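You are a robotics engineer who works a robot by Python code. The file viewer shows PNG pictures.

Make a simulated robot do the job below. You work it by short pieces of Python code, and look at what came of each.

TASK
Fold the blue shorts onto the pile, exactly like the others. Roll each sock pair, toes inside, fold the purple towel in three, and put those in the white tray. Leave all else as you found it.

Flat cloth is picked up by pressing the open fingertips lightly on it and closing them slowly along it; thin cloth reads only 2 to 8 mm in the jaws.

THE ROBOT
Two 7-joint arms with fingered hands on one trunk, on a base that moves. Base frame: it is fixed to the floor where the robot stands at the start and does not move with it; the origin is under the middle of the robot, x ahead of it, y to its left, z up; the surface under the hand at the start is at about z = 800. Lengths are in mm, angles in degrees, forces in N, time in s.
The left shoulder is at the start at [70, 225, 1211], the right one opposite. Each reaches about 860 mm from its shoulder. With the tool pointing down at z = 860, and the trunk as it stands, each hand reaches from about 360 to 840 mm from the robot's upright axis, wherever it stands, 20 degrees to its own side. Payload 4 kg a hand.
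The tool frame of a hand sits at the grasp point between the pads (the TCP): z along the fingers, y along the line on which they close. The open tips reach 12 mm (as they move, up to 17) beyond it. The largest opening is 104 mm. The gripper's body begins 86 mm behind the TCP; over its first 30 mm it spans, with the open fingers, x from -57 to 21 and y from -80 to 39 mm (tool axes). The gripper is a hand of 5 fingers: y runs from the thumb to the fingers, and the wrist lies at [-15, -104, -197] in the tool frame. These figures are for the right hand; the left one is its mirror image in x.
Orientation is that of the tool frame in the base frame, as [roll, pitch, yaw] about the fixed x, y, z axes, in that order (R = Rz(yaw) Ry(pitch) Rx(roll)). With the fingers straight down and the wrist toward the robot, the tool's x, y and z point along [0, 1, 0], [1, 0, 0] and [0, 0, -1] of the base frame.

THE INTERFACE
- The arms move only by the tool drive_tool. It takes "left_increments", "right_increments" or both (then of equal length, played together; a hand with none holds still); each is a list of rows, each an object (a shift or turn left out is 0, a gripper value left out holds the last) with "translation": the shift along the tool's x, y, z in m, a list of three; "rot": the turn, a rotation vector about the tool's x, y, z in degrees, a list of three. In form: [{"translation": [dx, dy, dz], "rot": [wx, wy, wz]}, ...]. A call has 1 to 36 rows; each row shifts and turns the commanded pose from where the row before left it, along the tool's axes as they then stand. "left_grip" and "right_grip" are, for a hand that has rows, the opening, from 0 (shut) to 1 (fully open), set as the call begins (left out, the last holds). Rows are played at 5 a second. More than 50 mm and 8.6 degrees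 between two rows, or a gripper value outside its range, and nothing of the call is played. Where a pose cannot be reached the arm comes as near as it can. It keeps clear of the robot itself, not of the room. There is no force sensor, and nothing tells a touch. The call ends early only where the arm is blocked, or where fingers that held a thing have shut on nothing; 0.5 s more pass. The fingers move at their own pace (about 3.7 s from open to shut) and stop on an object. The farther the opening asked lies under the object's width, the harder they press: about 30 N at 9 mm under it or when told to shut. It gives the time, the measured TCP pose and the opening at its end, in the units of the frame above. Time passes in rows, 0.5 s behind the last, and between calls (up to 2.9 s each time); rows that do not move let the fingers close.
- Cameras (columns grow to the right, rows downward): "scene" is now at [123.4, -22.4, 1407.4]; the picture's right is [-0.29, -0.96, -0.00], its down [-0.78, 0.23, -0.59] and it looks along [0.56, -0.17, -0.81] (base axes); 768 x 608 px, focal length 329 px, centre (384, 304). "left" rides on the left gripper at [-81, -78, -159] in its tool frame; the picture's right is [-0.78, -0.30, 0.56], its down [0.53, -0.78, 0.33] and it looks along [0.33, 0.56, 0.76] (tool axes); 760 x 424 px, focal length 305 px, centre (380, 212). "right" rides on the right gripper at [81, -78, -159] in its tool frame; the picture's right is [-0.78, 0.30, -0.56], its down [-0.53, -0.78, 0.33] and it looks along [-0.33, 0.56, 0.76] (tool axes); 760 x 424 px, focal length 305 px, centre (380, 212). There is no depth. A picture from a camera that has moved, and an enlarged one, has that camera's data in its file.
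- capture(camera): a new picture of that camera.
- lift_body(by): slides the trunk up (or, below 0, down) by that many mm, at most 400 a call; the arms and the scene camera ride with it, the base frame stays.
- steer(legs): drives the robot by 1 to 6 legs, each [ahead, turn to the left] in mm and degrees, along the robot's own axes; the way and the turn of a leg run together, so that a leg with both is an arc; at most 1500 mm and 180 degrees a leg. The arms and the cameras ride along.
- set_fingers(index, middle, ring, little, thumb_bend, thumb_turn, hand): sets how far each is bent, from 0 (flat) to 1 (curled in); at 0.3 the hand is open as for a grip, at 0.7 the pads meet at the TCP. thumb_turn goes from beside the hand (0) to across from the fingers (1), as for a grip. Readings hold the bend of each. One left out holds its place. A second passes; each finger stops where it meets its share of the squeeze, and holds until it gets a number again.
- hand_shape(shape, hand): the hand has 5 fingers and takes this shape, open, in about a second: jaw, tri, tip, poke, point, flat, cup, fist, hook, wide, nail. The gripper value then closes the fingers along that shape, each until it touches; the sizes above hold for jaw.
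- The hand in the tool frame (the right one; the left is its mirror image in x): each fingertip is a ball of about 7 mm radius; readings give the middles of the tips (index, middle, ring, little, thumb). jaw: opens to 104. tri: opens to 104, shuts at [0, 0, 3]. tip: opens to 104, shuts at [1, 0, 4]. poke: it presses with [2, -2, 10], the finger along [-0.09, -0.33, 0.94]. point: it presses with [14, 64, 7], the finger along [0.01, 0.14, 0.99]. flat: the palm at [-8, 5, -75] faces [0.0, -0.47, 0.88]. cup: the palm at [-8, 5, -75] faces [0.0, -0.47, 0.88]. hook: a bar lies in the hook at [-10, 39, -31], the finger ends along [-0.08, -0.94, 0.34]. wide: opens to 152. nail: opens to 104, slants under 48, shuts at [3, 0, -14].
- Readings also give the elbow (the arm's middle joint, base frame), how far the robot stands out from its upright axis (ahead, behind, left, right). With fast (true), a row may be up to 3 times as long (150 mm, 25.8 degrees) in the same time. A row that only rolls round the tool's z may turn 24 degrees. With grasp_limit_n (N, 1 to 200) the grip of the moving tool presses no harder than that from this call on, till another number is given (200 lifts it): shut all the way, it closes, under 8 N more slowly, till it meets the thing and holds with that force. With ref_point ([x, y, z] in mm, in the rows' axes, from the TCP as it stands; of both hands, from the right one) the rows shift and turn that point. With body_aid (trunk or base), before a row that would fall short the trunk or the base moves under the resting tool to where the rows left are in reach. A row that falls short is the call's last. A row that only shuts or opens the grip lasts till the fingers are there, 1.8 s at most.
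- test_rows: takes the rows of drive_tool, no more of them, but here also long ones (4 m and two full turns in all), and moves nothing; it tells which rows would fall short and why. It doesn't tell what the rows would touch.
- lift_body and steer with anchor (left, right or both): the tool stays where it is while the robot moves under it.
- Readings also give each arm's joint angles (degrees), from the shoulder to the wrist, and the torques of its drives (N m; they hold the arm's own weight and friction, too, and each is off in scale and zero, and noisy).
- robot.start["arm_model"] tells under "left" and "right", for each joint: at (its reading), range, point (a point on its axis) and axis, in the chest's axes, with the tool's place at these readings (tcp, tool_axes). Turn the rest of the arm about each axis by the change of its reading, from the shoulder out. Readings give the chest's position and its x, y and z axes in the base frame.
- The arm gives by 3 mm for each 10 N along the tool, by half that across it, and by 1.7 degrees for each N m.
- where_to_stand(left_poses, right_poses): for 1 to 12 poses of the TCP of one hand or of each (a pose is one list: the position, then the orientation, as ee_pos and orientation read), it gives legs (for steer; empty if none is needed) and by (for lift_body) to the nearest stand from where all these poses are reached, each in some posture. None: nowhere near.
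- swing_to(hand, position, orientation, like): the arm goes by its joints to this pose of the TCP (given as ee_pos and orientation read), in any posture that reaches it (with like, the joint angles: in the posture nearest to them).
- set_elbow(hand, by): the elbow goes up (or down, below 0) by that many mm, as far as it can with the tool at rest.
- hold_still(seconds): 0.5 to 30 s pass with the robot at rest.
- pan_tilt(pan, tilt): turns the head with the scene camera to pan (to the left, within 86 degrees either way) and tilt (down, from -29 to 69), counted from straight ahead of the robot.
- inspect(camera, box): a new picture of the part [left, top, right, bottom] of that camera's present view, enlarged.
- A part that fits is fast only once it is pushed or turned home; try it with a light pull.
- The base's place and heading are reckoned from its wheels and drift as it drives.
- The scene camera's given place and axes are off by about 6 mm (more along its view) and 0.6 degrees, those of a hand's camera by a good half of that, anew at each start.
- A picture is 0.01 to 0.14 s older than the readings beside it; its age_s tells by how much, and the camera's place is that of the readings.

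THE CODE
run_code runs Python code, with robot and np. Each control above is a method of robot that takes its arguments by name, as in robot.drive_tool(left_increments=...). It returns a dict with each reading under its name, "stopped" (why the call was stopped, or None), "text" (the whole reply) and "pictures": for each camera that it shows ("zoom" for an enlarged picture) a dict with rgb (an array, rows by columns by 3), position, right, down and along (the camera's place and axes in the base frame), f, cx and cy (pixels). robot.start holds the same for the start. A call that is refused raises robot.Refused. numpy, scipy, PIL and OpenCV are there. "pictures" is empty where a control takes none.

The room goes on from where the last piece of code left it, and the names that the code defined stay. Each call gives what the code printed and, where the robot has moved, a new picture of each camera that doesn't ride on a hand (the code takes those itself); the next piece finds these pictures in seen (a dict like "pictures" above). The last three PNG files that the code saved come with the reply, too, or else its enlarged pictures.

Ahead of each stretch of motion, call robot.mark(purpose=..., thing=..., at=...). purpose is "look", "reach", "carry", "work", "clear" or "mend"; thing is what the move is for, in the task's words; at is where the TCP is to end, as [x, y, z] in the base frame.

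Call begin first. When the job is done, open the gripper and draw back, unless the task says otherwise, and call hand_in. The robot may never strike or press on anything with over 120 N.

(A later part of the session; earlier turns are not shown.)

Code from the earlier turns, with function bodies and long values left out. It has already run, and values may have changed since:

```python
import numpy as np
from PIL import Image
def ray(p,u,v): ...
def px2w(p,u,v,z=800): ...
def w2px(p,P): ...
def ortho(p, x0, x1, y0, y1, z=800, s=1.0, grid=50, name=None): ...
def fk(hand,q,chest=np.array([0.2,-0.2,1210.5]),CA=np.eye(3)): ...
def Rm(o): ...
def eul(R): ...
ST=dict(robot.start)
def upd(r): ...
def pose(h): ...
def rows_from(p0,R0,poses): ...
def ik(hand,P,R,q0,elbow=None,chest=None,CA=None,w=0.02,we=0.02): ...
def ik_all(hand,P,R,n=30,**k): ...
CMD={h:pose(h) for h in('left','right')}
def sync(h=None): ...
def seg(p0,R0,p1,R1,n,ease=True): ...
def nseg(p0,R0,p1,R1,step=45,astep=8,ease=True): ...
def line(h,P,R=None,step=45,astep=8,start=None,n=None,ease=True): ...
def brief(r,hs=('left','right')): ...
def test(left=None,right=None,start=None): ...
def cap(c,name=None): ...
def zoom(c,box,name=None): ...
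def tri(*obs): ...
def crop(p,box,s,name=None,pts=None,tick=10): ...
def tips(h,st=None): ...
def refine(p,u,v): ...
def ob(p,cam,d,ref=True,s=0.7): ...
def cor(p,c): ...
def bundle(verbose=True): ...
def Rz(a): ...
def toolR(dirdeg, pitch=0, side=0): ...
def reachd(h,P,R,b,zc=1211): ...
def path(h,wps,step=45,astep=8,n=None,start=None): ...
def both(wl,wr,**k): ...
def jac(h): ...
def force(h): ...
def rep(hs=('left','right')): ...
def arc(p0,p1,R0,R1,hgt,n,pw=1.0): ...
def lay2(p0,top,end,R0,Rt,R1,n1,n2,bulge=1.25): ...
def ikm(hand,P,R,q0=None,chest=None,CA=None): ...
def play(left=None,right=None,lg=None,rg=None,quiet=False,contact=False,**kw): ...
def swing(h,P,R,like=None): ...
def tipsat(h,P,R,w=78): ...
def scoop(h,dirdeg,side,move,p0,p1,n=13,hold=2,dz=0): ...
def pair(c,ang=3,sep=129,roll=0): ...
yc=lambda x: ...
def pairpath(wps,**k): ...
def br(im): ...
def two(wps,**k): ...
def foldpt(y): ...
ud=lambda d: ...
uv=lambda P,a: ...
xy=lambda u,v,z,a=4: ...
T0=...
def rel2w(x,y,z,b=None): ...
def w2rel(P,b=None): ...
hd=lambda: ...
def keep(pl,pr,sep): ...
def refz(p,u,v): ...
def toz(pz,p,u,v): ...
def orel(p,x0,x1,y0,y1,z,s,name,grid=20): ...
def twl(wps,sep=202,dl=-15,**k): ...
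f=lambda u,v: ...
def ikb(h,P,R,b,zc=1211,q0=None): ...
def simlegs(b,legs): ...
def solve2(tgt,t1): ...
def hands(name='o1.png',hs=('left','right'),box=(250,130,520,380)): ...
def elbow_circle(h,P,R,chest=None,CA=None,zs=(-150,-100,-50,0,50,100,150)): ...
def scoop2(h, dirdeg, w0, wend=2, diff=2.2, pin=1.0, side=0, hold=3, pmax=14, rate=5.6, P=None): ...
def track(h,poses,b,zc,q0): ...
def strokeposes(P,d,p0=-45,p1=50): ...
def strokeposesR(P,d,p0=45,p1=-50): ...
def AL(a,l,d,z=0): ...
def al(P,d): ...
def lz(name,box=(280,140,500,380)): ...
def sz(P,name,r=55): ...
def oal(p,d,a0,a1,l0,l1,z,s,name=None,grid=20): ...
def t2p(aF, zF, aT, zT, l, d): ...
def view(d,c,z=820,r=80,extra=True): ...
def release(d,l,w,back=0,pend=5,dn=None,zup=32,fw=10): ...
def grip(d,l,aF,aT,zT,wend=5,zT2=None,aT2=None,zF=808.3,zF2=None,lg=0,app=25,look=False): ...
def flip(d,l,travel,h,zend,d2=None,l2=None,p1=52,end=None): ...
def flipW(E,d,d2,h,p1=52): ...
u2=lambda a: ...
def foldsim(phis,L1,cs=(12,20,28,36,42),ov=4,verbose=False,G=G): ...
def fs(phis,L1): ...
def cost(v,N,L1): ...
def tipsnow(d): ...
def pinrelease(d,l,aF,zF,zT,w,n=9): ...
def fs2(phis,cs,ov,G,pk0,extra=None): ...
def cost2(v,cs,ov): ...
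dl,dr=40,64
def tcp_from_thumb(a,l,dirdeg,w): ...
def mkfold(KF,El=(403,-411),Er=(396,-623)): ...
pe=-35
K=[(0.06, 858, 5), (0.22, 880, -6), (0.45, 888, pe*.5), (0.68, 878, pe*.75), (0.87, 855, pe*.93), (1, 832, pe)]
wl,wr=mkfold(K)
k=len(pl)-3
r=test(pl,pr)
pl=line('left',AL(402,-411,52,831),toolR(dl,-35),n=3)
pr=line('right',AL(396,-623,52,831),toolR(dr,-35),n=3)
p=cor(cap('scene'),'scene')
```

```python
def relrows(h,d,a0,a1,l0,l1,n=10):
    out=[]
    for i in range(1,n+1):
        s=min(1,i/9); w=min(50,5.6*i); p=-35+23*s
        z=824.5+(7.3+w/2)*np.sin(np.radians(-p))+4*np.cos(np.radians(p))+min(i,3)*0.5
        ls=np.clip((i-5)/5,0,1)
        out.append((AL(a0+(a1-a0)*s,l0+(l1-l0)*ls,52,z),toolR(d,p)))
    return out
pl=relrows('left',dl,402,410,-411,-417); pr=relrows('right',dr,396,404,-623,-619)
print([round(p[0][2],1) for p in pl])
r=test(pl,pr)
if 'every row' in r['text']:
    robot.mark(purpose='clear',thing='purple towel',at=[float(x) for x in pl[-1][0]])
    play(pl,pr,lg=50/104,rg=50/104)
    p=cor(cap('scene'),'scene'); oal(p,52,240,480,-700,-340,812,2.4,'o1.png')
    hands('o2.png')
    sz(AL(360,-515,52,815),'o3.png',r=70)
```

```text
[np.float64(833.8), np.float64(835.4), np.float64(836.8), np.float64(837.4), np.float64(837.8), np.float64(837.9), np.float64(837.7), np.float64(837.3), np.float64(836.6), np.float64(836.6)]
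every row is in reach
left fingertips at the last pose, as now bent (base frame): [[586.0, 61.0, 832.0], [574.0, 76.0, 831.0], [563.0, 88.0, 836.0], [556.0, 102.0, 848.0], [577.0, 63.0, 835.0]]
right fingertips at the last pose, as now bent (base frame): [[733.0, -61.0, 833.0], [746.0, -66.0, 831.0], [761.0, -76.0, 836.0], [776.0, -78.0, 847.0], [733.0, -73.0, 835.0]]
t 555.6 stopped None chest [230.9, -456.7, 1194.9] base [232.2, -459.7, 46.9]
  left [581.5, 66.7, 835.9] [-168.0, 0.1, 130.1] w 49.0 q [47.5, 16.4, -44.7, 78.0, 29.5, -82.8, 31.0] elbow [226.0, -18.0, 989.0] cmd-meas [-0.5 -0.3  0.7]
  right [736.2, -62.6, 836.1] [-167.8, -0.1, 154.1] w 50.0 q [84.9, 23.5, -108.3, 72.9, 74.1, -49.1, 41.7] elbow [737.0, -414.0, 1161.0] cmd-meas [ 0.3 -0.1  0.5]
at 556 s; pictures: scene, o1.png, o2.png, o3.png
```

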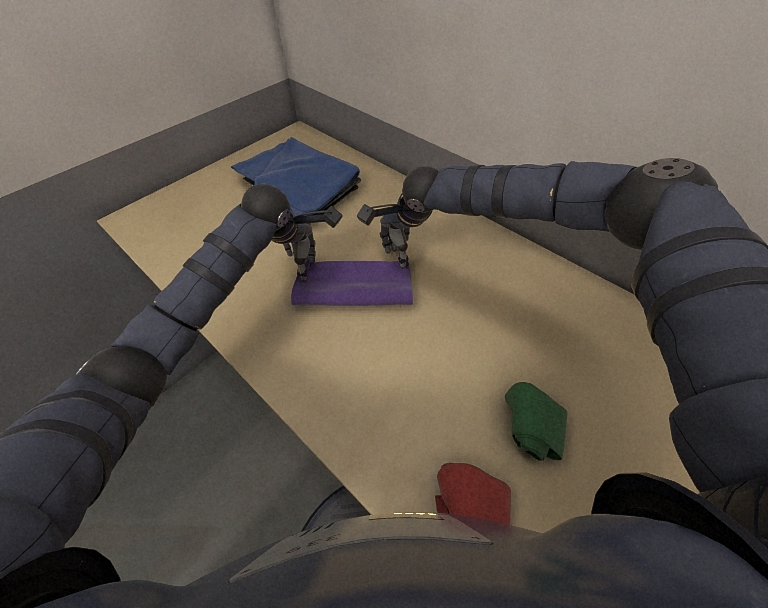

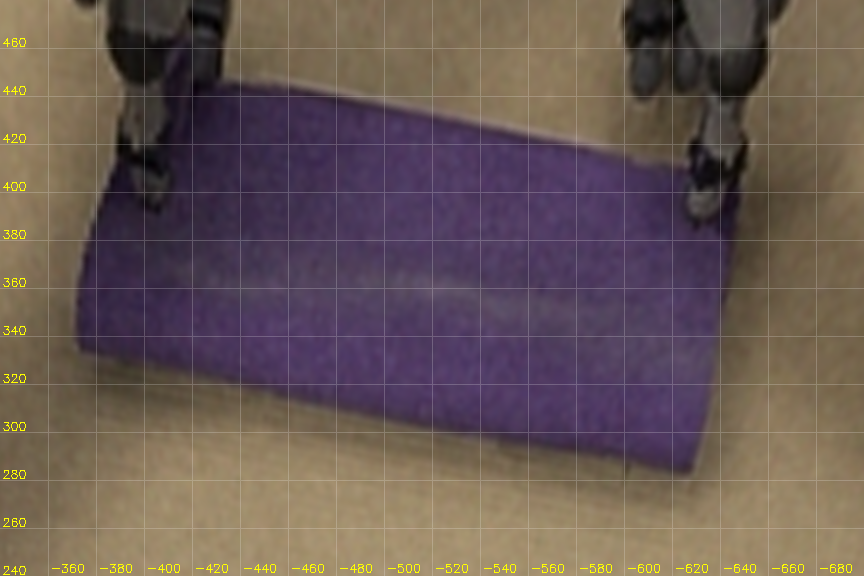

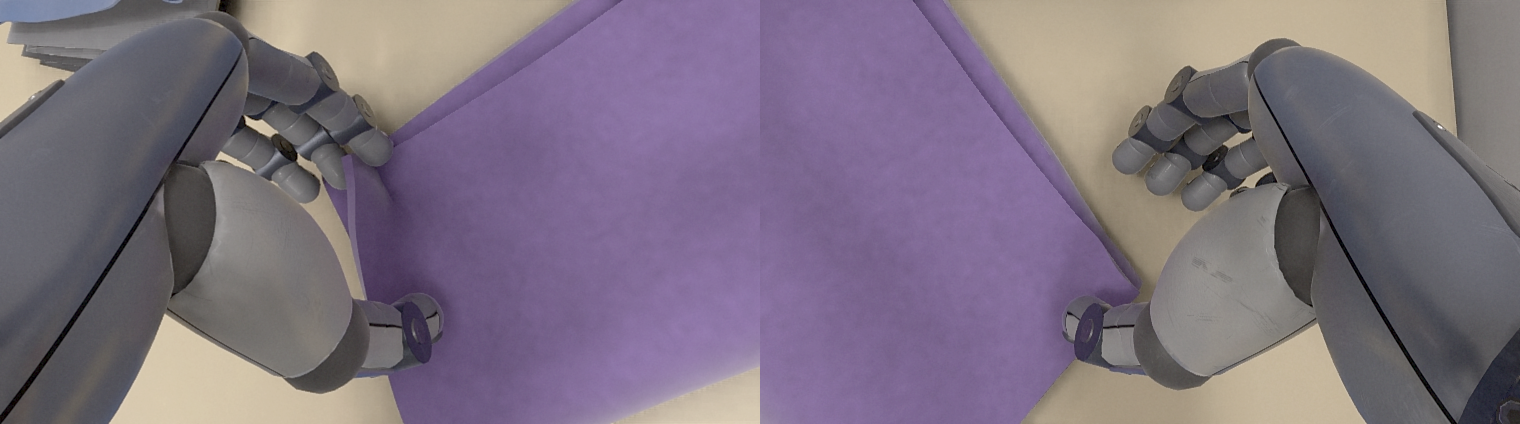

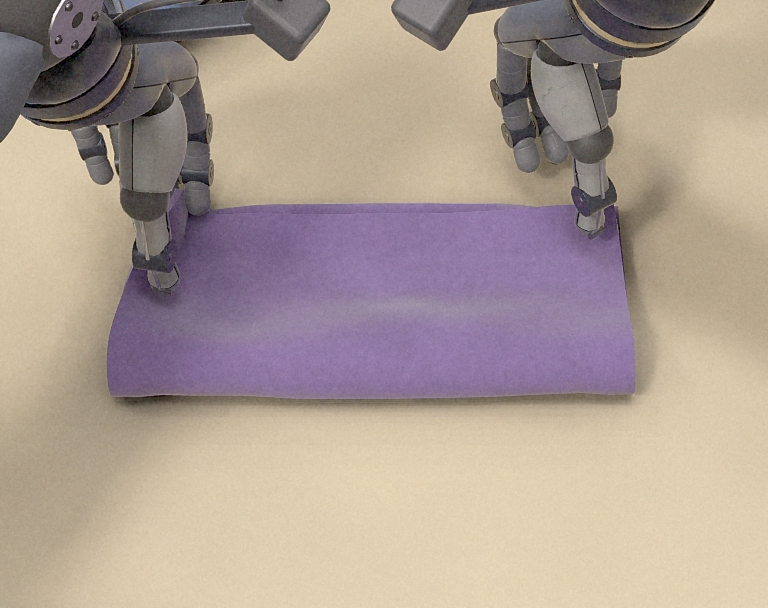

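```python
z=zoom('left',(330,160,430,260)); Image.fromarray(br(z['rgb'])).save('o1.png')
sz(AL(430,-412,52,825),'o2.png',r=26)
z=zoom('right',(0,0,300,200)); Image.fromarray(br(z['rgb'])).save('o3.png')
rep()
print(ST['left_fingertips']); print([k for k in ST.keys() if 'left' in k])
```

```text
left z [581.5, 66.7, 835.9] d [ 0.5  0.3 -0.7] F [-3.2 -1.6  1.4] w 49.0 tips [[-6.4, 32.2, 4.9], [10.7, 31.0, 3.1], [-0.3, -33.2, 3.0]]
right z [736.2, -62.6, 836.1] d [-0.3  0.1 -0.5] F [-3.8 -3.8 -1.6] w 50.0 tips [[5.8, 31.6, 3.5], [-11.0, 31.6, 4.2], [-0.2, -33.1, 2.6]]
[[-6.4, 32.2, 4.9], [10.7, 31.0, 3.1], [28.2, 33.5, 0.1], [42.6, 35.2, -12.2], [-0.3, -33.2, 3.0]]
['left_ee_pos', 'left_orientation', 'left_width', 'left_shape', 'left_bend', 'left_fingertips', 'left_joint angles', 'left_joint torques', 'left_elbow', 'trunk travel left (down, up)', "left joints allow a turn about the tool's z of", 'left hand out of reach, approached as far as the arm can']
at 556 s; pictures: o1.png, o2.png, o3.png
```

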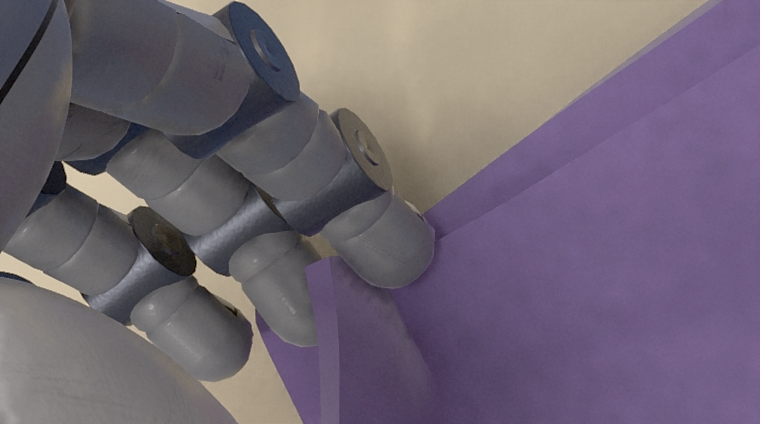

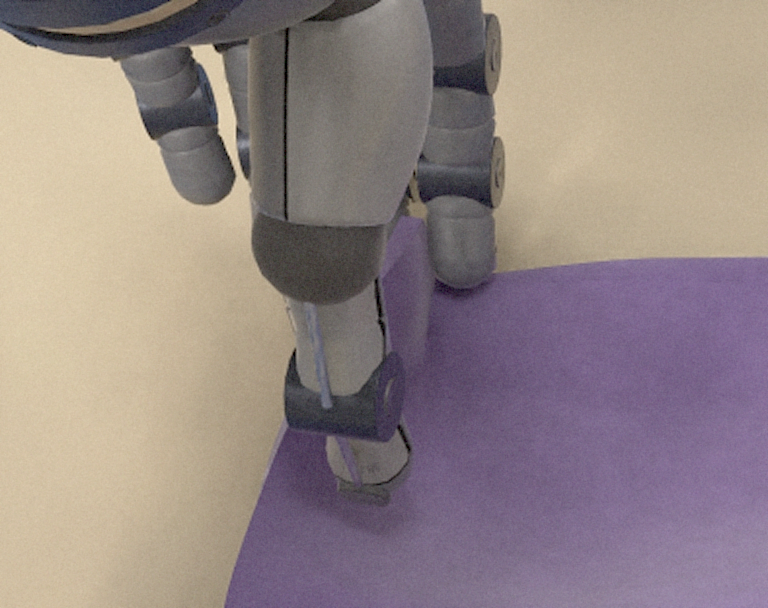

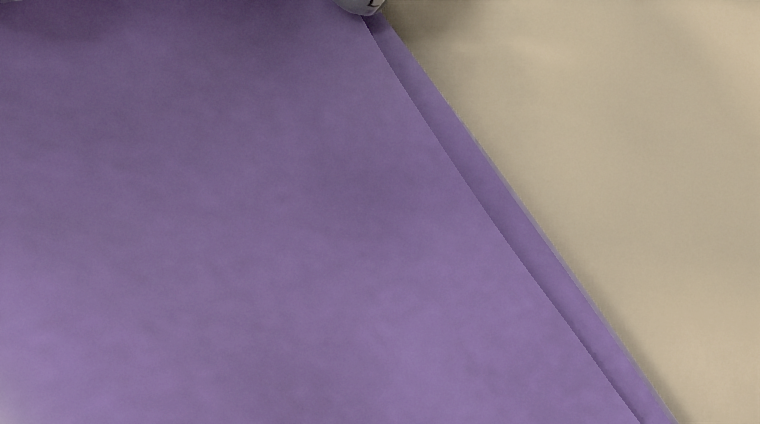

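```python
print(ST['left_bend'])
robot.mark(purpose='mend',thing='purple towel',at=[float(x) for x in AL(410,-415,52,842)])
play(line('left',AL(410,-415,52,842),toolR(dl,-5),n=2),None,quiet=True)
r=upd(robot.set_fingers(middle=0.25,ring=0.25,little=0.25,hand='left')); print(r['left_bend'],r['left_fingertips'])
z=zoom('left',(280,120,480,300)); Image.fromarray(br(z['rgb'])).save('o1.png')
sz(AL(380,-500,52,815),'o2.png',r=65)
p=cor(cap('scene'),'scene'); oal(p,52,240,480,-700,-340,812,2.4,'o3.png');
```

```text
[0.5, 0.52, 0.5, 0.51, 0.5, 1.0]
[0.51, 0.28, 0.31, 0.32, 0.49, 1.0] [[-6.5, 32.1, 3.8], [10.7, 61.9, 2.3], [27.6, 59.2, -0.2], [43.6, 56.3, -18.5], [-0.3, -33.2, 3.0]]
at 558 s; pictures: scene, o1.png, o2.png, o3.png
```

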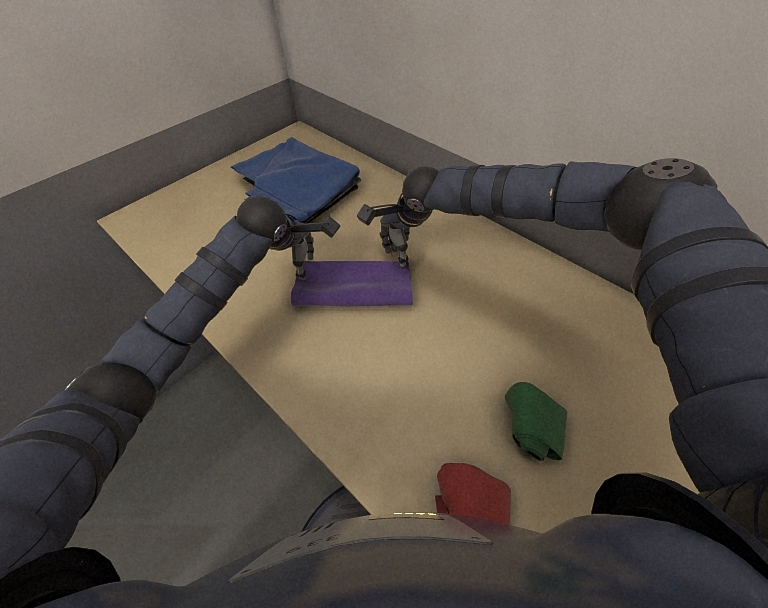

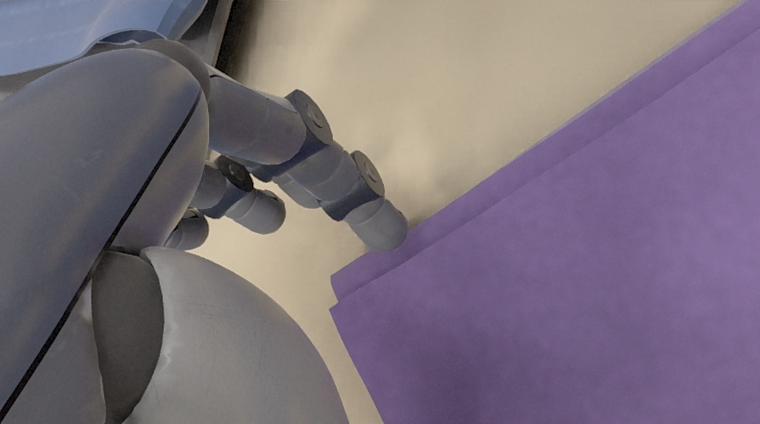

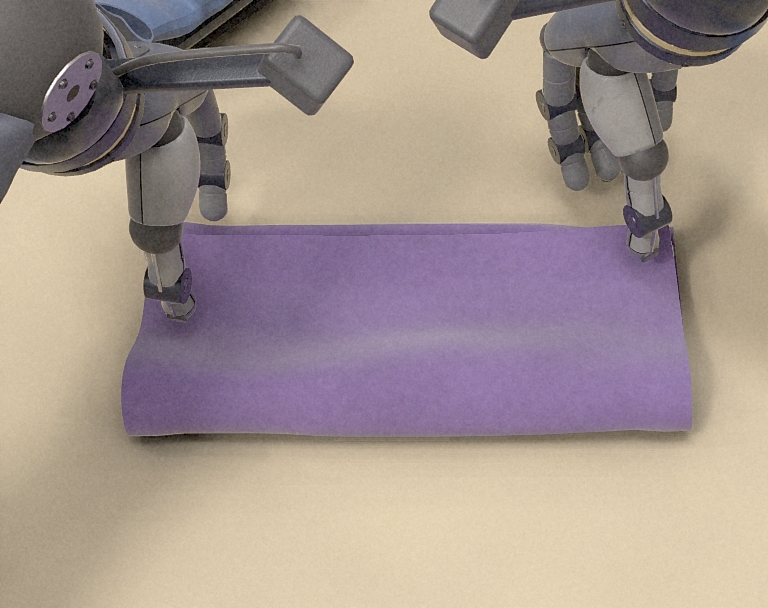

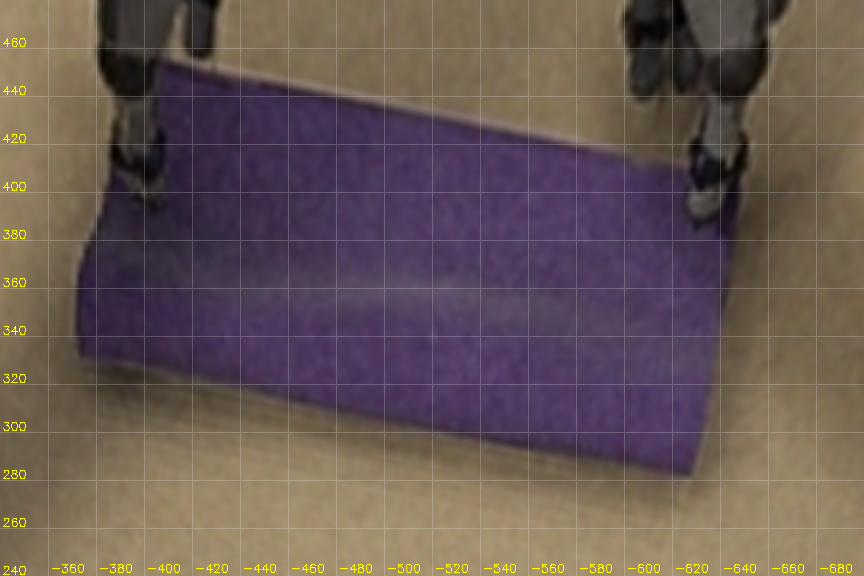

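```python
D=41.4
print(al(pose('left')[0],D),al(pose('right')[0],D))
ps={c:cor(cap(c),c) for c in('scene','left','right')}
a=oal(ps['scene'],D,360,580,-600,-280,812,2.4)
b=oal(ps['left'],D,360,580,-600,-280,812,2.4); c=oal(ps['right'],D,360,580,-600,-280,812,2.4)
Image.fromarray(br(a)).save('o1.png'); Image.fromarray(br(b)).save('o2.png'); Image.fromarray(br(c)).save('o3.png')
for c in ps: print(c,al(ps[c]['position'],D),ps[c]['position'][2])
```

```text
[ 479.6 -332.6] [ 511.  -533.9]
scene [  -5.1 -493.6] 1398.327301126549
left [ 415.4 -406.8] 1001.7775891928045
right [ 440.7 -477.5] 1008.2471905139961
at 558 s; pictures: o1.png, o2.png, o3.png
```

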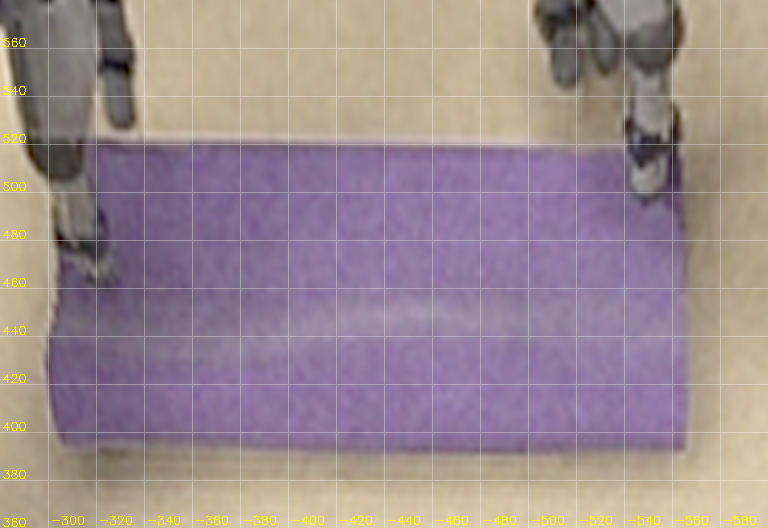

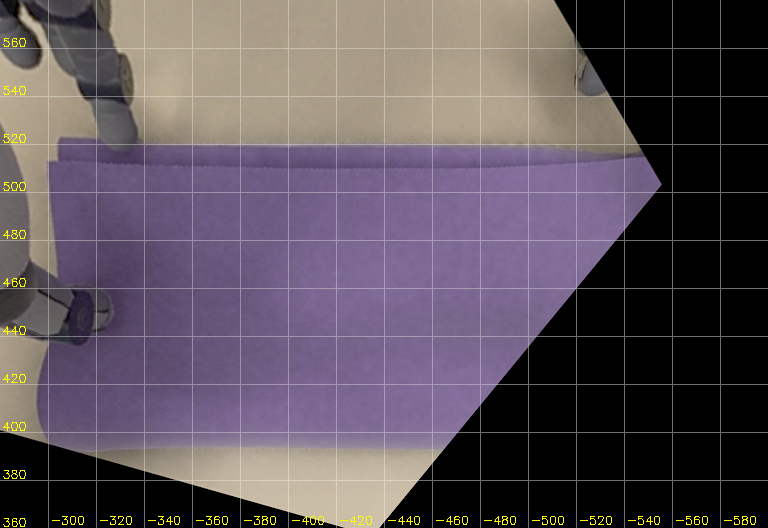

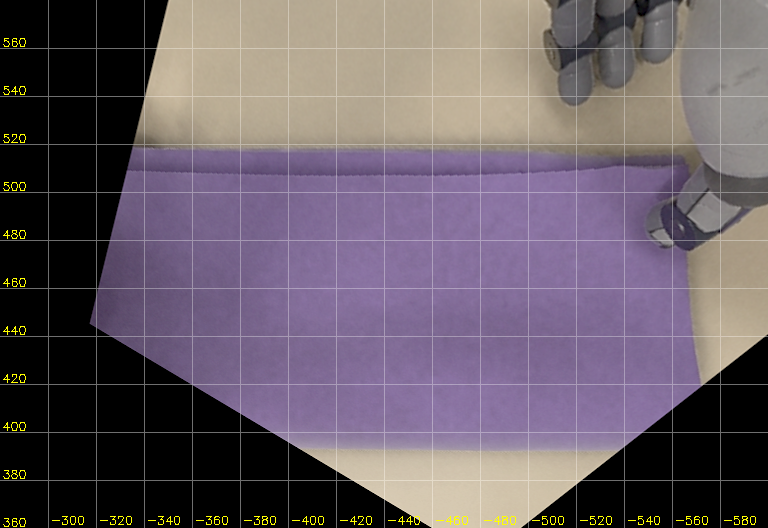

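```python
dl,dr=D-8,D+8
def tp(T,zT,w,zF,d):
    # T: thumb tip centre (xy); fingers lie along d
    L=w+14.6; p=np.degrees(np.arcsin(np.clip((zF-zT+1.2)/L,-.5,.5))); R=toolR(d,p)
    return (np.array([T[0],T[1],zT])+R[:,1]*L/2-2.9*R[:,2],R)
TL=AL(483,-334,D); TR=AL(479,-536,D); w0=46
gl=tp(TL,813.6,w0,808.2,dl); gr=tp(TR,813.6,w0,808.2,dr)
print(gl[0],gr[0],al(gl[0],D),al(gr[0],D))
pl,pr=both([(gl[0]+[0,0,24],gl[1]),gl],[(gr[0]+[0,0,22],gr[1]),gr],step=12,astep=5)
ws=[max(9,w0-5.6*i) for i in range(1,8)]
sl=[tp(TL,813.6,w,808.2,dl) for w in ws]; sr=[tp(TR,813.6,w,808.2,dr) for w in ws]
r=test(pl+sl,pr+sr)
if 'every row' in r['text']:
    robot.mark(purpose='reach',thing='purple towel',at=[float(x) for x in gl[0]])
    play(pl[:-2],pr[:-2],lg=w0/104,rg=w0/104,quiet=True)
    for h in('left','right'): T0[h]=np.array(ST[h+'_joint torques'])
    play(pl[-2:],pr[-2:],contact=True); rep()
    hands('o1.png')
```

```text
[608.6  85.6 814.4] [733.6 -62.2 814.4] [ 513.1 -338.2] [ 509.1 -531.8]
every row is in reach
left fingertips at the last pose, as now bent (base frame): [[622.0, 88.0, 805.0], [638.0, 118.0, 801.0], [627.0, 131.0, 805.0], [619.0, 144.0, 823.0], [566.0, 58.0, 817.0]]
right fingertips at the last pose, as now bent (base frame): [[737.0, -49.0, 804.0], [750.0, -60.0, 804.0], [764.0, -70.0, 808.0], [777.0, -77.0, 819.0], [700.0, -101.0, 817.0]]
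t 560.2 stopped None chest [230.0, -457.6, 1195.7] base [232.2, -459.7, 46.9]
  left [608.9, 84.9, 816.6] [-176.0, 0.0, 123.4] w 45.5 q [46.5, 15.9, -45.6, 73.1, 28.3, -69.0, 23.9] elbow [225.0, -23.0, 985.0] cmd-meas [-0.3  0.7 -2.2]
  right [733.4, -62.1, 816.7] [-176.0, 0.2, 139.4] w 45.5 q [82.8, 23.8, -110.9, 79.7, 52.3, -51.0, 74.0] elbow [737.0, -417.0, 1150.0] cmd-meas [ 0.2 -0.1 -2.3]
left z [608.9, 84.9, 816.6] d [ 0.3 -0.7  2.2] F [-0.8  0.7  4.7] w 45.5 tips [[-5.9, 30.4, 3.9], [10.7, 31.3, 3.9], [-0.5, -30.2, 3.0]]
right z [733.4, -62.1, 816.7] d [-0.2  0.1  2.3] F [ 0.2 -0.5  5.4] w 45.5 tips [[6.2, 30.8, 3.7], [-11.0, 30.2, 4.9], [-0.4, -30.2, 3.6]]
at 560 s; pictures: scene, o1.png
```

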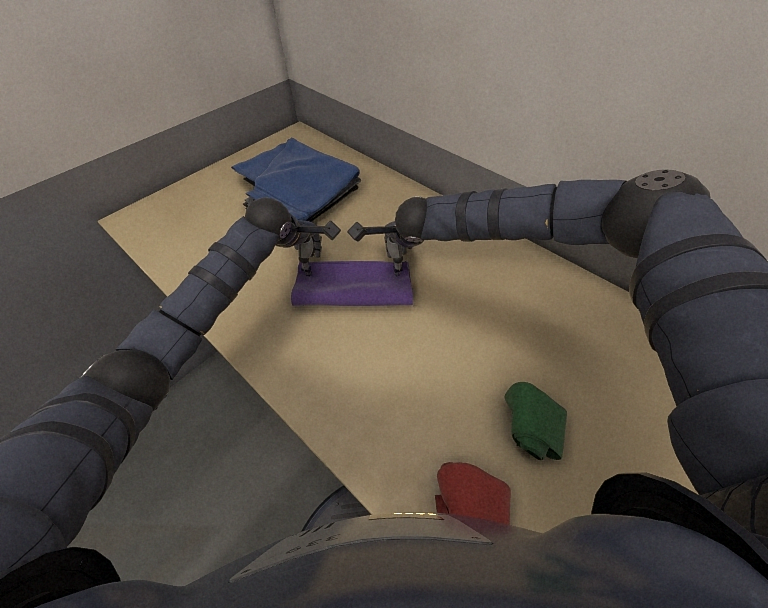

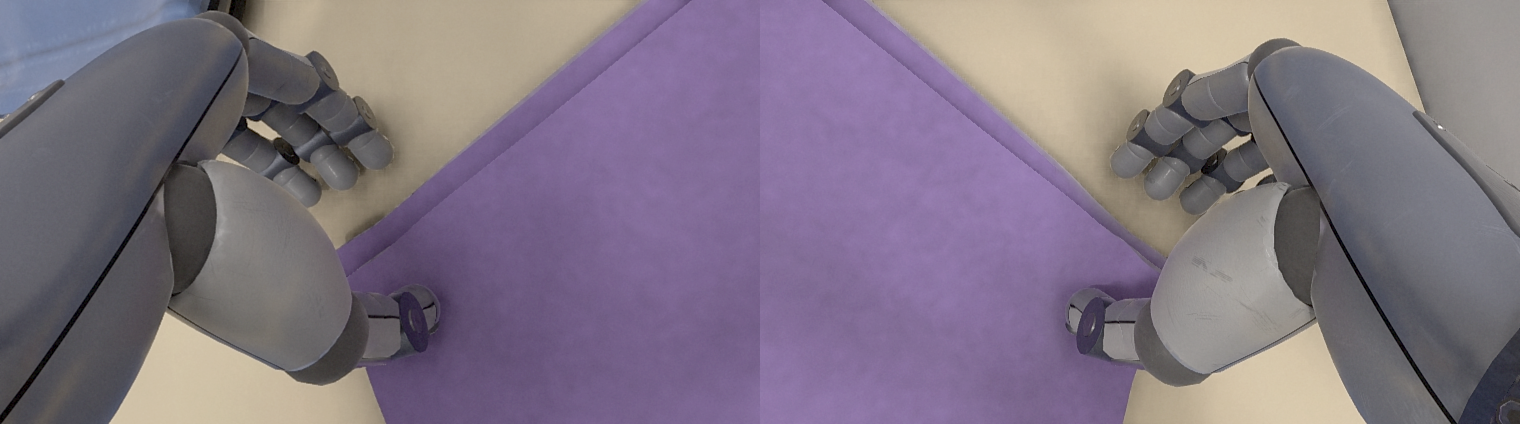

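```python
sl=[tp(TL,814.3,w,807.6,dl) for w in ws]; sr=[tp(TR,814.3,w,807.8,dr) for w in ws]
print([np.round(np.degrees(np.arcsin(s[1][2,1])),1) for s in sl])
play(sl+[sl[-1]]*3,sr+[sr[-1]]*3,lg=0,rg=0,contact=True,grasp_limit_n=14); rep()
hands('o1.png')
sz(AL(460,-435,D,815),'o2.png',r=65);
```

```text
[np.float64(-5.7), np.float64(-6.4), np.float64(-7.2), np.float64(-8.3), np.float64(-9.7), np.float64(-11.8), np.float64(-13.5)]
t 562.7 stopped None chest [230.0, -457.7, 1196.3] base [232.1, -459.8, 46.9]
  left [594.4, 74.3, 816.5] [-166.7, 0.3, 123.4] w 0.0 q [49.8, 14.6, -46.6, 69.1, 33.9, -76.9, 22.0] elbow [240.0, -18.0, 998.0] cmd-meas [-1.1  1.3 -2.1]
  right [720.0, -75.5, 816.5] [-167.2, -0.3, 139.3] w 0.0 q [83.9, 22.7, -110.7, 77.0, 65.8, -53.4, 65.0] elbow [735.0, -411.0, 1156.0] cmd-meas [ 1.7 -0.6 -2. ]
left z [594.4, 74.3, 816.5] d [ 1.1 -1.3  2.1] F [1.3 0.  2.1] w 0.0 tips [[-7.2, 3.0, 3.9], [9.9, 3.0, 5.2], [-0.7, -14.3, 3.7]]
right z [720.0, -75.5, 816.5] d [-1.7  0.6  2. ] F [-1.3  0.9  4. ] w 0.0 tips [[7.5, 5.1, 4.9], [-12.4, 3.9, 4.3], [0.1, -13.6, 4.9]]
at 563 s; pictures: scene, o1.png, o2.png
```

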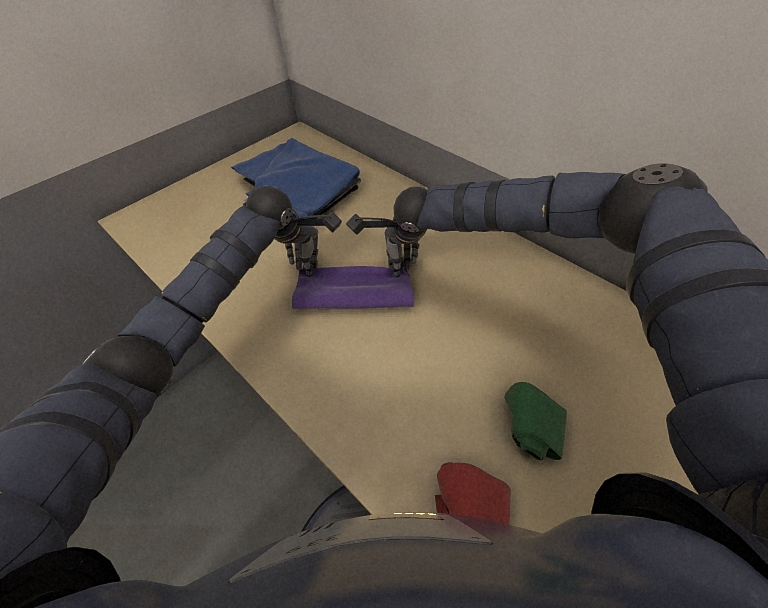

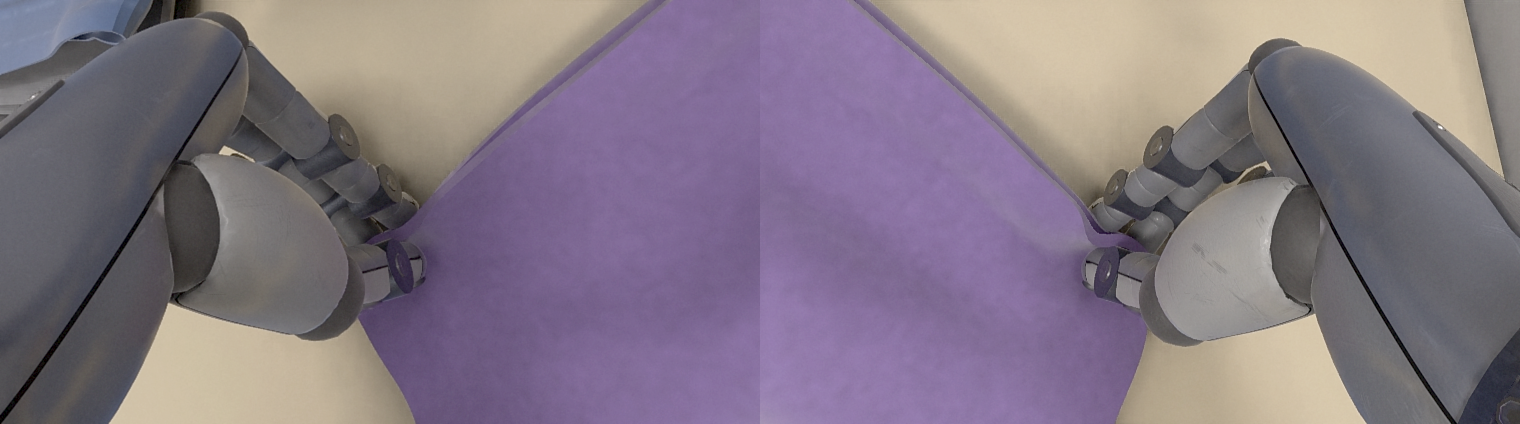

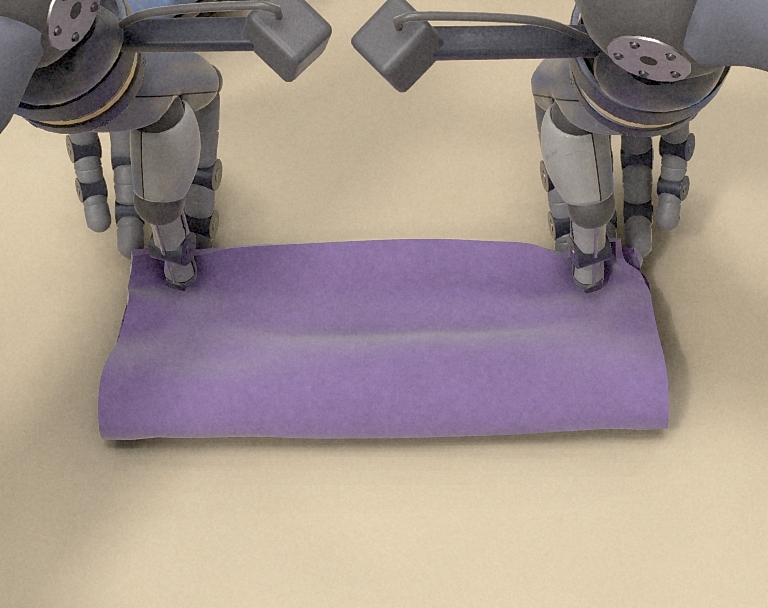

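```python
PL0,PR0=CMD['left'][0].copy(),CMD['right'][0].copy()
robot.mark(purpose='carry',thing='purple towel',at=[620,-1000,830])
pl=line('left',PL0+AL(-12,0,D,52),toolR(dl,-10),n=6); pr=line('right',PR0+AL(-12,0,D,52),toolR(dr,-10),n=6)
play(pl,pr); rep()
hands('o1.png',box=(200,60,560,400))
sz(AL(460,-435,D,835),'o2.png',r=65)
a=br(cap('left')['rgb']); b=br(cap('right')['rgb']); Image.fromarray(np.hstack([a,b])).save('o3.png')
```

```text
t 564.8 stopped None chest [230.8, -456.9, 1196.2] base [232.2, -459.7, 46.9]
  left [584.6, 66.8, 866.2] [-170.1, 0.1, 123.2] w 0.0 q [49.5, 18.2, -44.8, 81.0, 33.7, -82.6, 25.4] elbow [222.0, -8.0, 1001.0] cmd-meas [-0.3  0.8  0.2]
  right [712.5, -83.8, 865.9] [-170.2, 0.0, 139.3] w 0.0 q [88.7, 26.8, -109.0, 87.2, 62.6, -58.2, 70.0] elbow [746.0, -431.0, 1183.0] cmd-meas [ 0.2 -0.2  0.6]
left z [584.6, 66.8, 866.2] d [ 0.3 -0.8 -0.2] F [ 1.3 -2.1 -0.3] w 0.0 tips [[-3.7, 3.7, 3.8], [11.5, 2.4, 5.0], [0.3, -12.0, 3.3]]
right z [712.5, -83.8, 865.9] d [-0.2  0.2 -0.6] F [-1.2  3.1 -0.6] w 0.0 tips [[6.9, 5.3, 4.9], [-11.5, 3.9, 4.4], [-0.5, -12.0, 4.3]]
at 565 s; pictures: scene, o1.png, o2.png, o3.png
```

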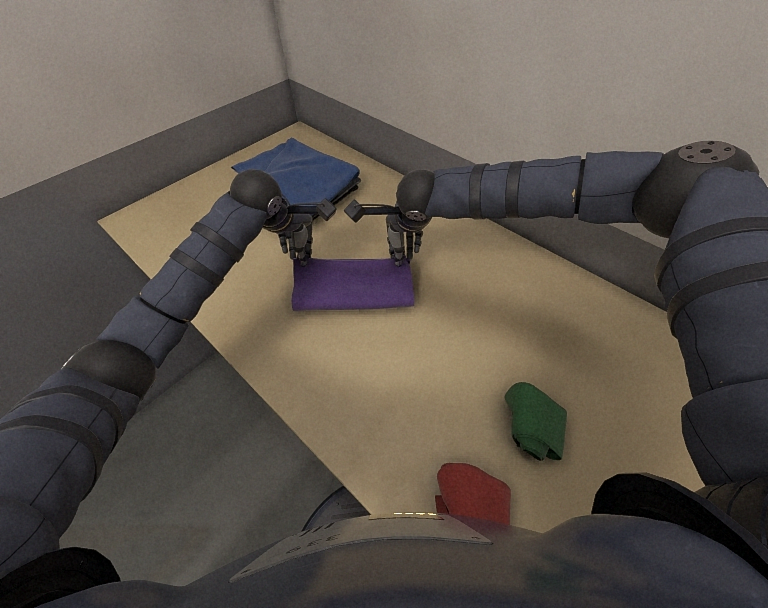

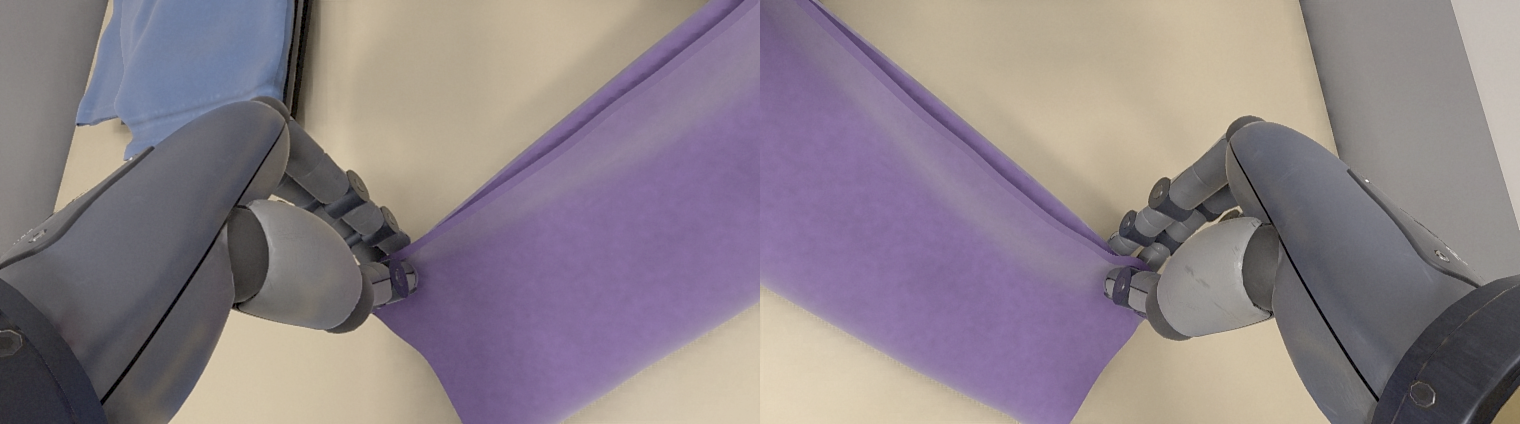

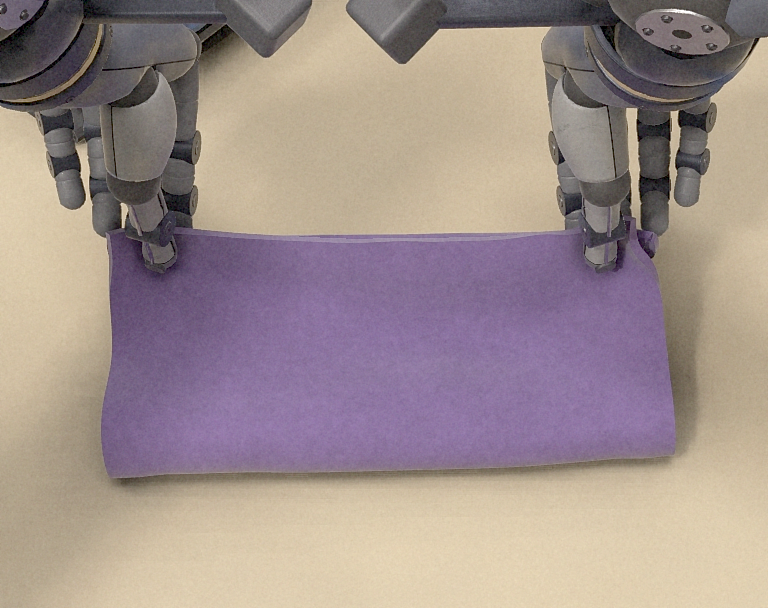

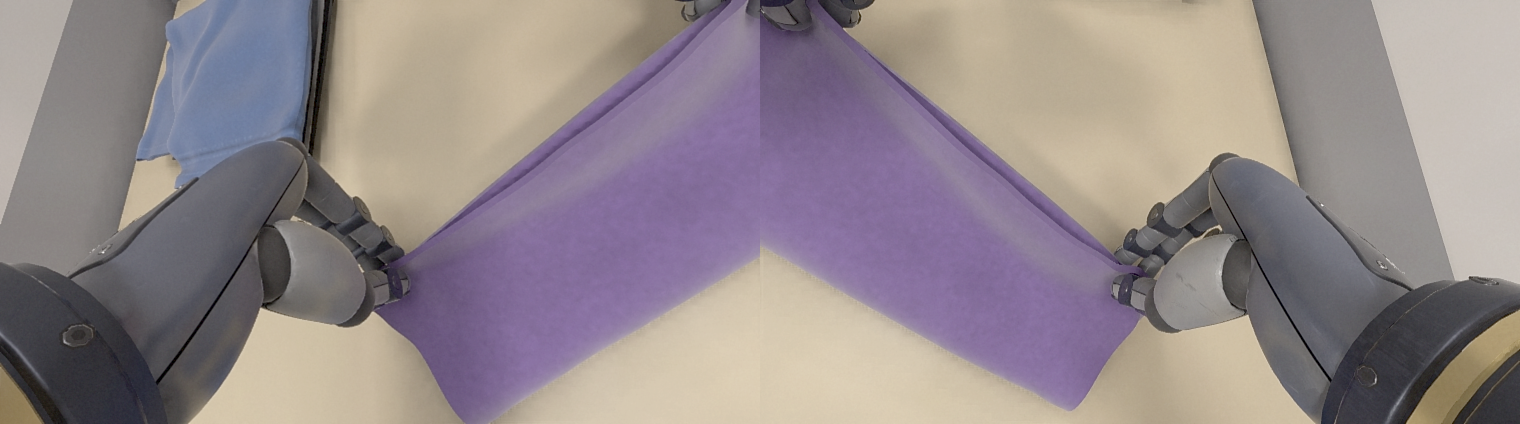

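```python
b0=ST['robot x, y, heading']
def pair(C,Dd,z,p,sep=194,sp=8):
    C=np.array([C[0],C[1],z],float)
    return (C+ud(Dd+90)*sep/2,toolR(Dd-sp,p)),(C-ud(Dd+90)*sep/2,toolR(Dd+sp,p))
print('sep',np.linalg.norm(CMD['left'][0]-CMD['right'][0]), 'dir',np.degrees(np.arctan2(*(CMD['left'][0]-CMD['right'][0])[[1,0]]))-90)
for hd in(-60,-68,-75):
    b=[b0[0],b0[1],hd]; print('hd',hd)
    for C,z,p in(((535,-930),995,0),((535,-1025),832,-8)):
        L,R_=pair(C,-90,z,p)
        print('  L',ikb('left',*L,b,1196,ST['left_joint angles']),' R',ikb('right',*R_,b,1196,ST['right_joint angles']))
```

```text
sep 198.65830785133898 dir 40.24596105526683
hd -60
  L ([55, 26, -38, 94, 53, -85, 5], 0.0, [707, -563, 1038], 30)  R ([109, 21, -111, 112, 67, -85, 116], 0.0, [137, -942, 1292], 30)
  L ([58, 7, -45, 49, 46, -66, -12], 0.0, [628, -643, 1033], 30)  R ([84, 24, -110, 87, 55, -69, 99], 0.0, [125, -957, 1160], 37)
hd -68
  L ([50, 38, -33, 102, 56, -85, 9], 0.0, [728, -567, 1038], 30)  R ([105, 12, -106, 105, 65, -85, 111], 0.0, [124, -921, 1275], 30)
  L ([52, 20, -42, 63, 46, -69, -6], 0.0, [655, -642, 1014], 43)  R ([84, 12, -109, 78, 57, -68, 93], 0.0, [124, -928, 1154], 35)
hd -75
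  L ([42, 47, -25, 108, 58, -85, 11], 0.0, [740, -570, 1038], 30)  R ([101, 4, -102, 99, 63, -86, 105], 0.0, [113, -900, 1256], 27)
  L ([46, 30, -38, 72, 48, -70, -2], 0.0, [675, -644, 1007], 45)  R ([74, 4, -94, 69, 48, -73, 81], 0.0, [114, -892, 1103], 27)
at 565 s; pictures: none, as the robot has not moved
```

```python
HD=-66
def pair(C,Dd,z,p,sep=198.6):
    C=np.array([C[0],C[1],z],float)
    return (C+ud(Dd+90)*sep/2,toolR(Dd-6.8,p)),(C-ud(Dd+90)*sep/2,toolR(Dd+9.2,p))
Cn=(CMD['left'][0]+CMD['right'][0])/2; D0=40.2
rel=w2rel([540,-925,0],[b0[0],b0[1],HD]); Ce=rel2w(rel[0],rel[1],0); De=-90-HD+b0[2]; print(rel,Ce,De)
W=[pair(Cn+AL(-32,3,D0),D0,915,-6),pair(Cn+AL(-50,25,D0),D0-4,960,-2),pair(Ce,De,995,0)]
pl,pr=both([w[0] for w in W],[w[1] for w in W],step=20,astep=5)
r=test(pl,pr)
if 'every row' in r['text']:
    play(pl,pr); rep()
    sz(np.array([Ce[0],Ce[1],950]),'o2.png',r=95)
    a=br(cap('left')['rgb']); b=br(cap('right')['rgb']); Image.fromarray(np.hstack([a,b])).save('o3.png')
```

```text
[550.3  91.9   0. ] [541.1   4.9   0. ] 22.9
every row is in reach
left fingertips at the last pose, as now bent (base frame): [[507.0, 94.0, 991.0], [501.0, 108.0, 990.0], [493.0, 123.0, 995.0], [492.0, 139.0, 1007.0], [491.0, 93.0, 991.0]]
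right fingertips at the last pose, as now bent (base frame): [[580.0, -78.0, 990.0], [590.0, -95.0, 989.0], [595.0, -110.0, 994.0], [604.0, -122.0, 1006.0], [569.0, -94.0, 991.0]]
t 567.8 stopped None chest [230.6, -456.7, 1196.1] base [232.2, -459.7, 46.9]
  left [502.4, 96.9, 994.4] [179.9, 0.2, 106.3] w 0.0 q [50.3, 35.5, -32.8, 101.1, 54.1, -85.9, 8.4] elbow [134.0, 35.0, 1034.0] cmd-meas [ 0.  -0.5  0.6]
  right [579.4, -85.9, 994.5] [-179.8, -0.1, 122.2] w 0.0 q [101.1, 15.1, -102.2, 107.7, 62.1, -89.2, 109.3] elbow [710.0, -375.0, 1254.0] cmd-meas [ 0.3 -0.7  0.5]
left z [502.4, 96.9, 994.4] d [-0.   0.5 -0.6] F [ 2.7 -4.   1.3] w 0.0 tips [[-10.4, 5.4, 5.6], [9.6, 0.9, 5.7], [-3.6, -11.0, 3.7]]
right z [579.4, -85.9, 994.5] d [-0.3  0.7 -0.5] F [-1.9 -3.   5.9] w 0.0 tips [[6.9, 5.3, 4.9], [-12.0, 5.3, 5.5], [-0.8, -13.1, 2.3]]
at 568 s; pictures: scene, o2.png, o3.png
```

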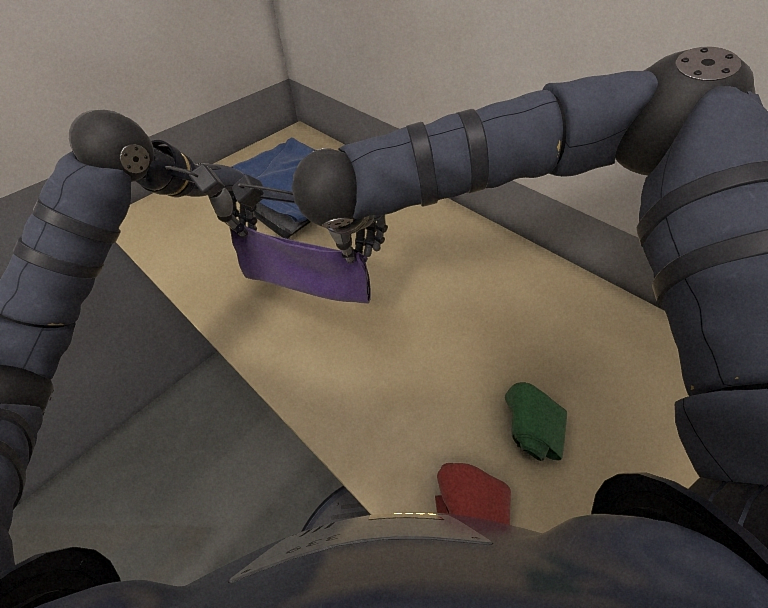

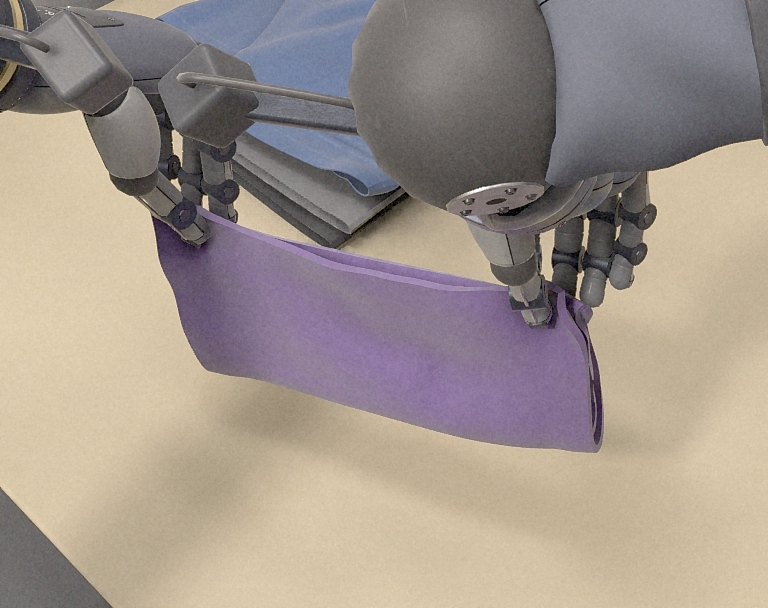

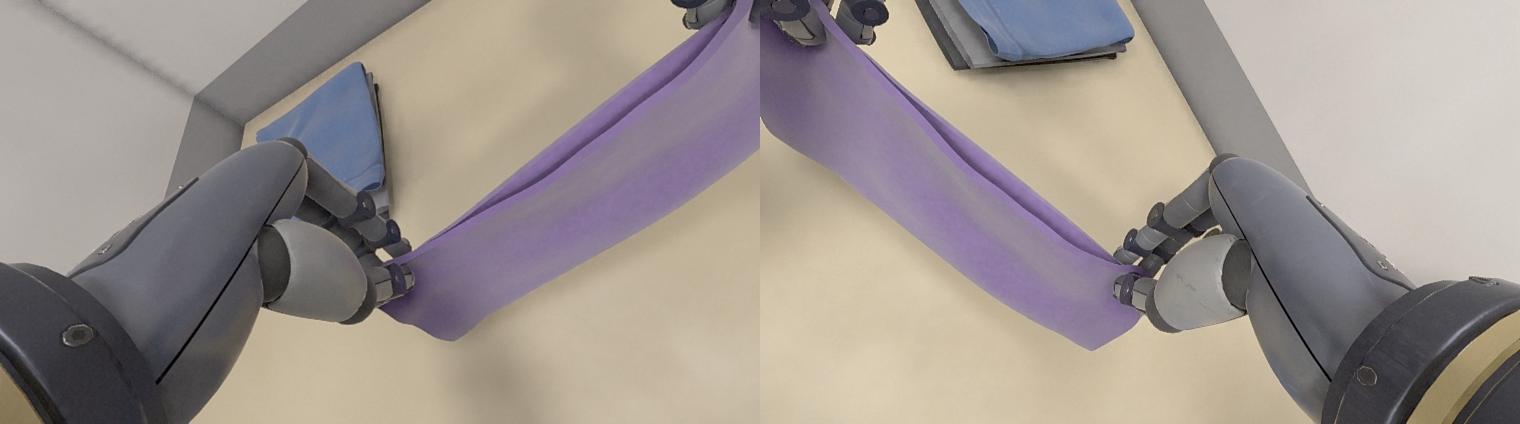

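```python
r=upd(robot.steer(legs=[[0,HD-b0[2]]])); sync(); brief(r); print([l for l in r['text'].split('\n') if l.split(':')[0] not in r])
p=cor(cap('scene'),'scene'); ortho(p,280,1050,-1160,-760,z=862,s=1.2,name='o1.png')
a=br(cap('left')['rgb']); b=br(cap('right')['rgb']); Image.fromarray(np.hstack([a,b])).save('o3.png')
```

```text
t 573.6 stopped None chest [230.9, -457.2, 1196.1] base [231.2, -459.3, -65.1]
  left [644.9, -913.3, 994.9] [-180.0, 0.3, -5.7] w 0.0 q [50.4, 35.5, -32.8, 101.1, 54.4, -85.9, 8.1] elbow [724.0, -549.0, 1034.0] cmd-meas [0. 0. 0.]
  right [446.9, -918.3, 994.3] [-179.8, -0.2, 10.7] w 0.0 q [100.9, 15.3, -102.1, 107.8, 62.0, -89.1, 109.1] elbow [130.0, -933.0, 1253.0] cmd-meas [0. 0. 0.]
[]
at 574 s; pictures: scene, o1.png, o3.png
```

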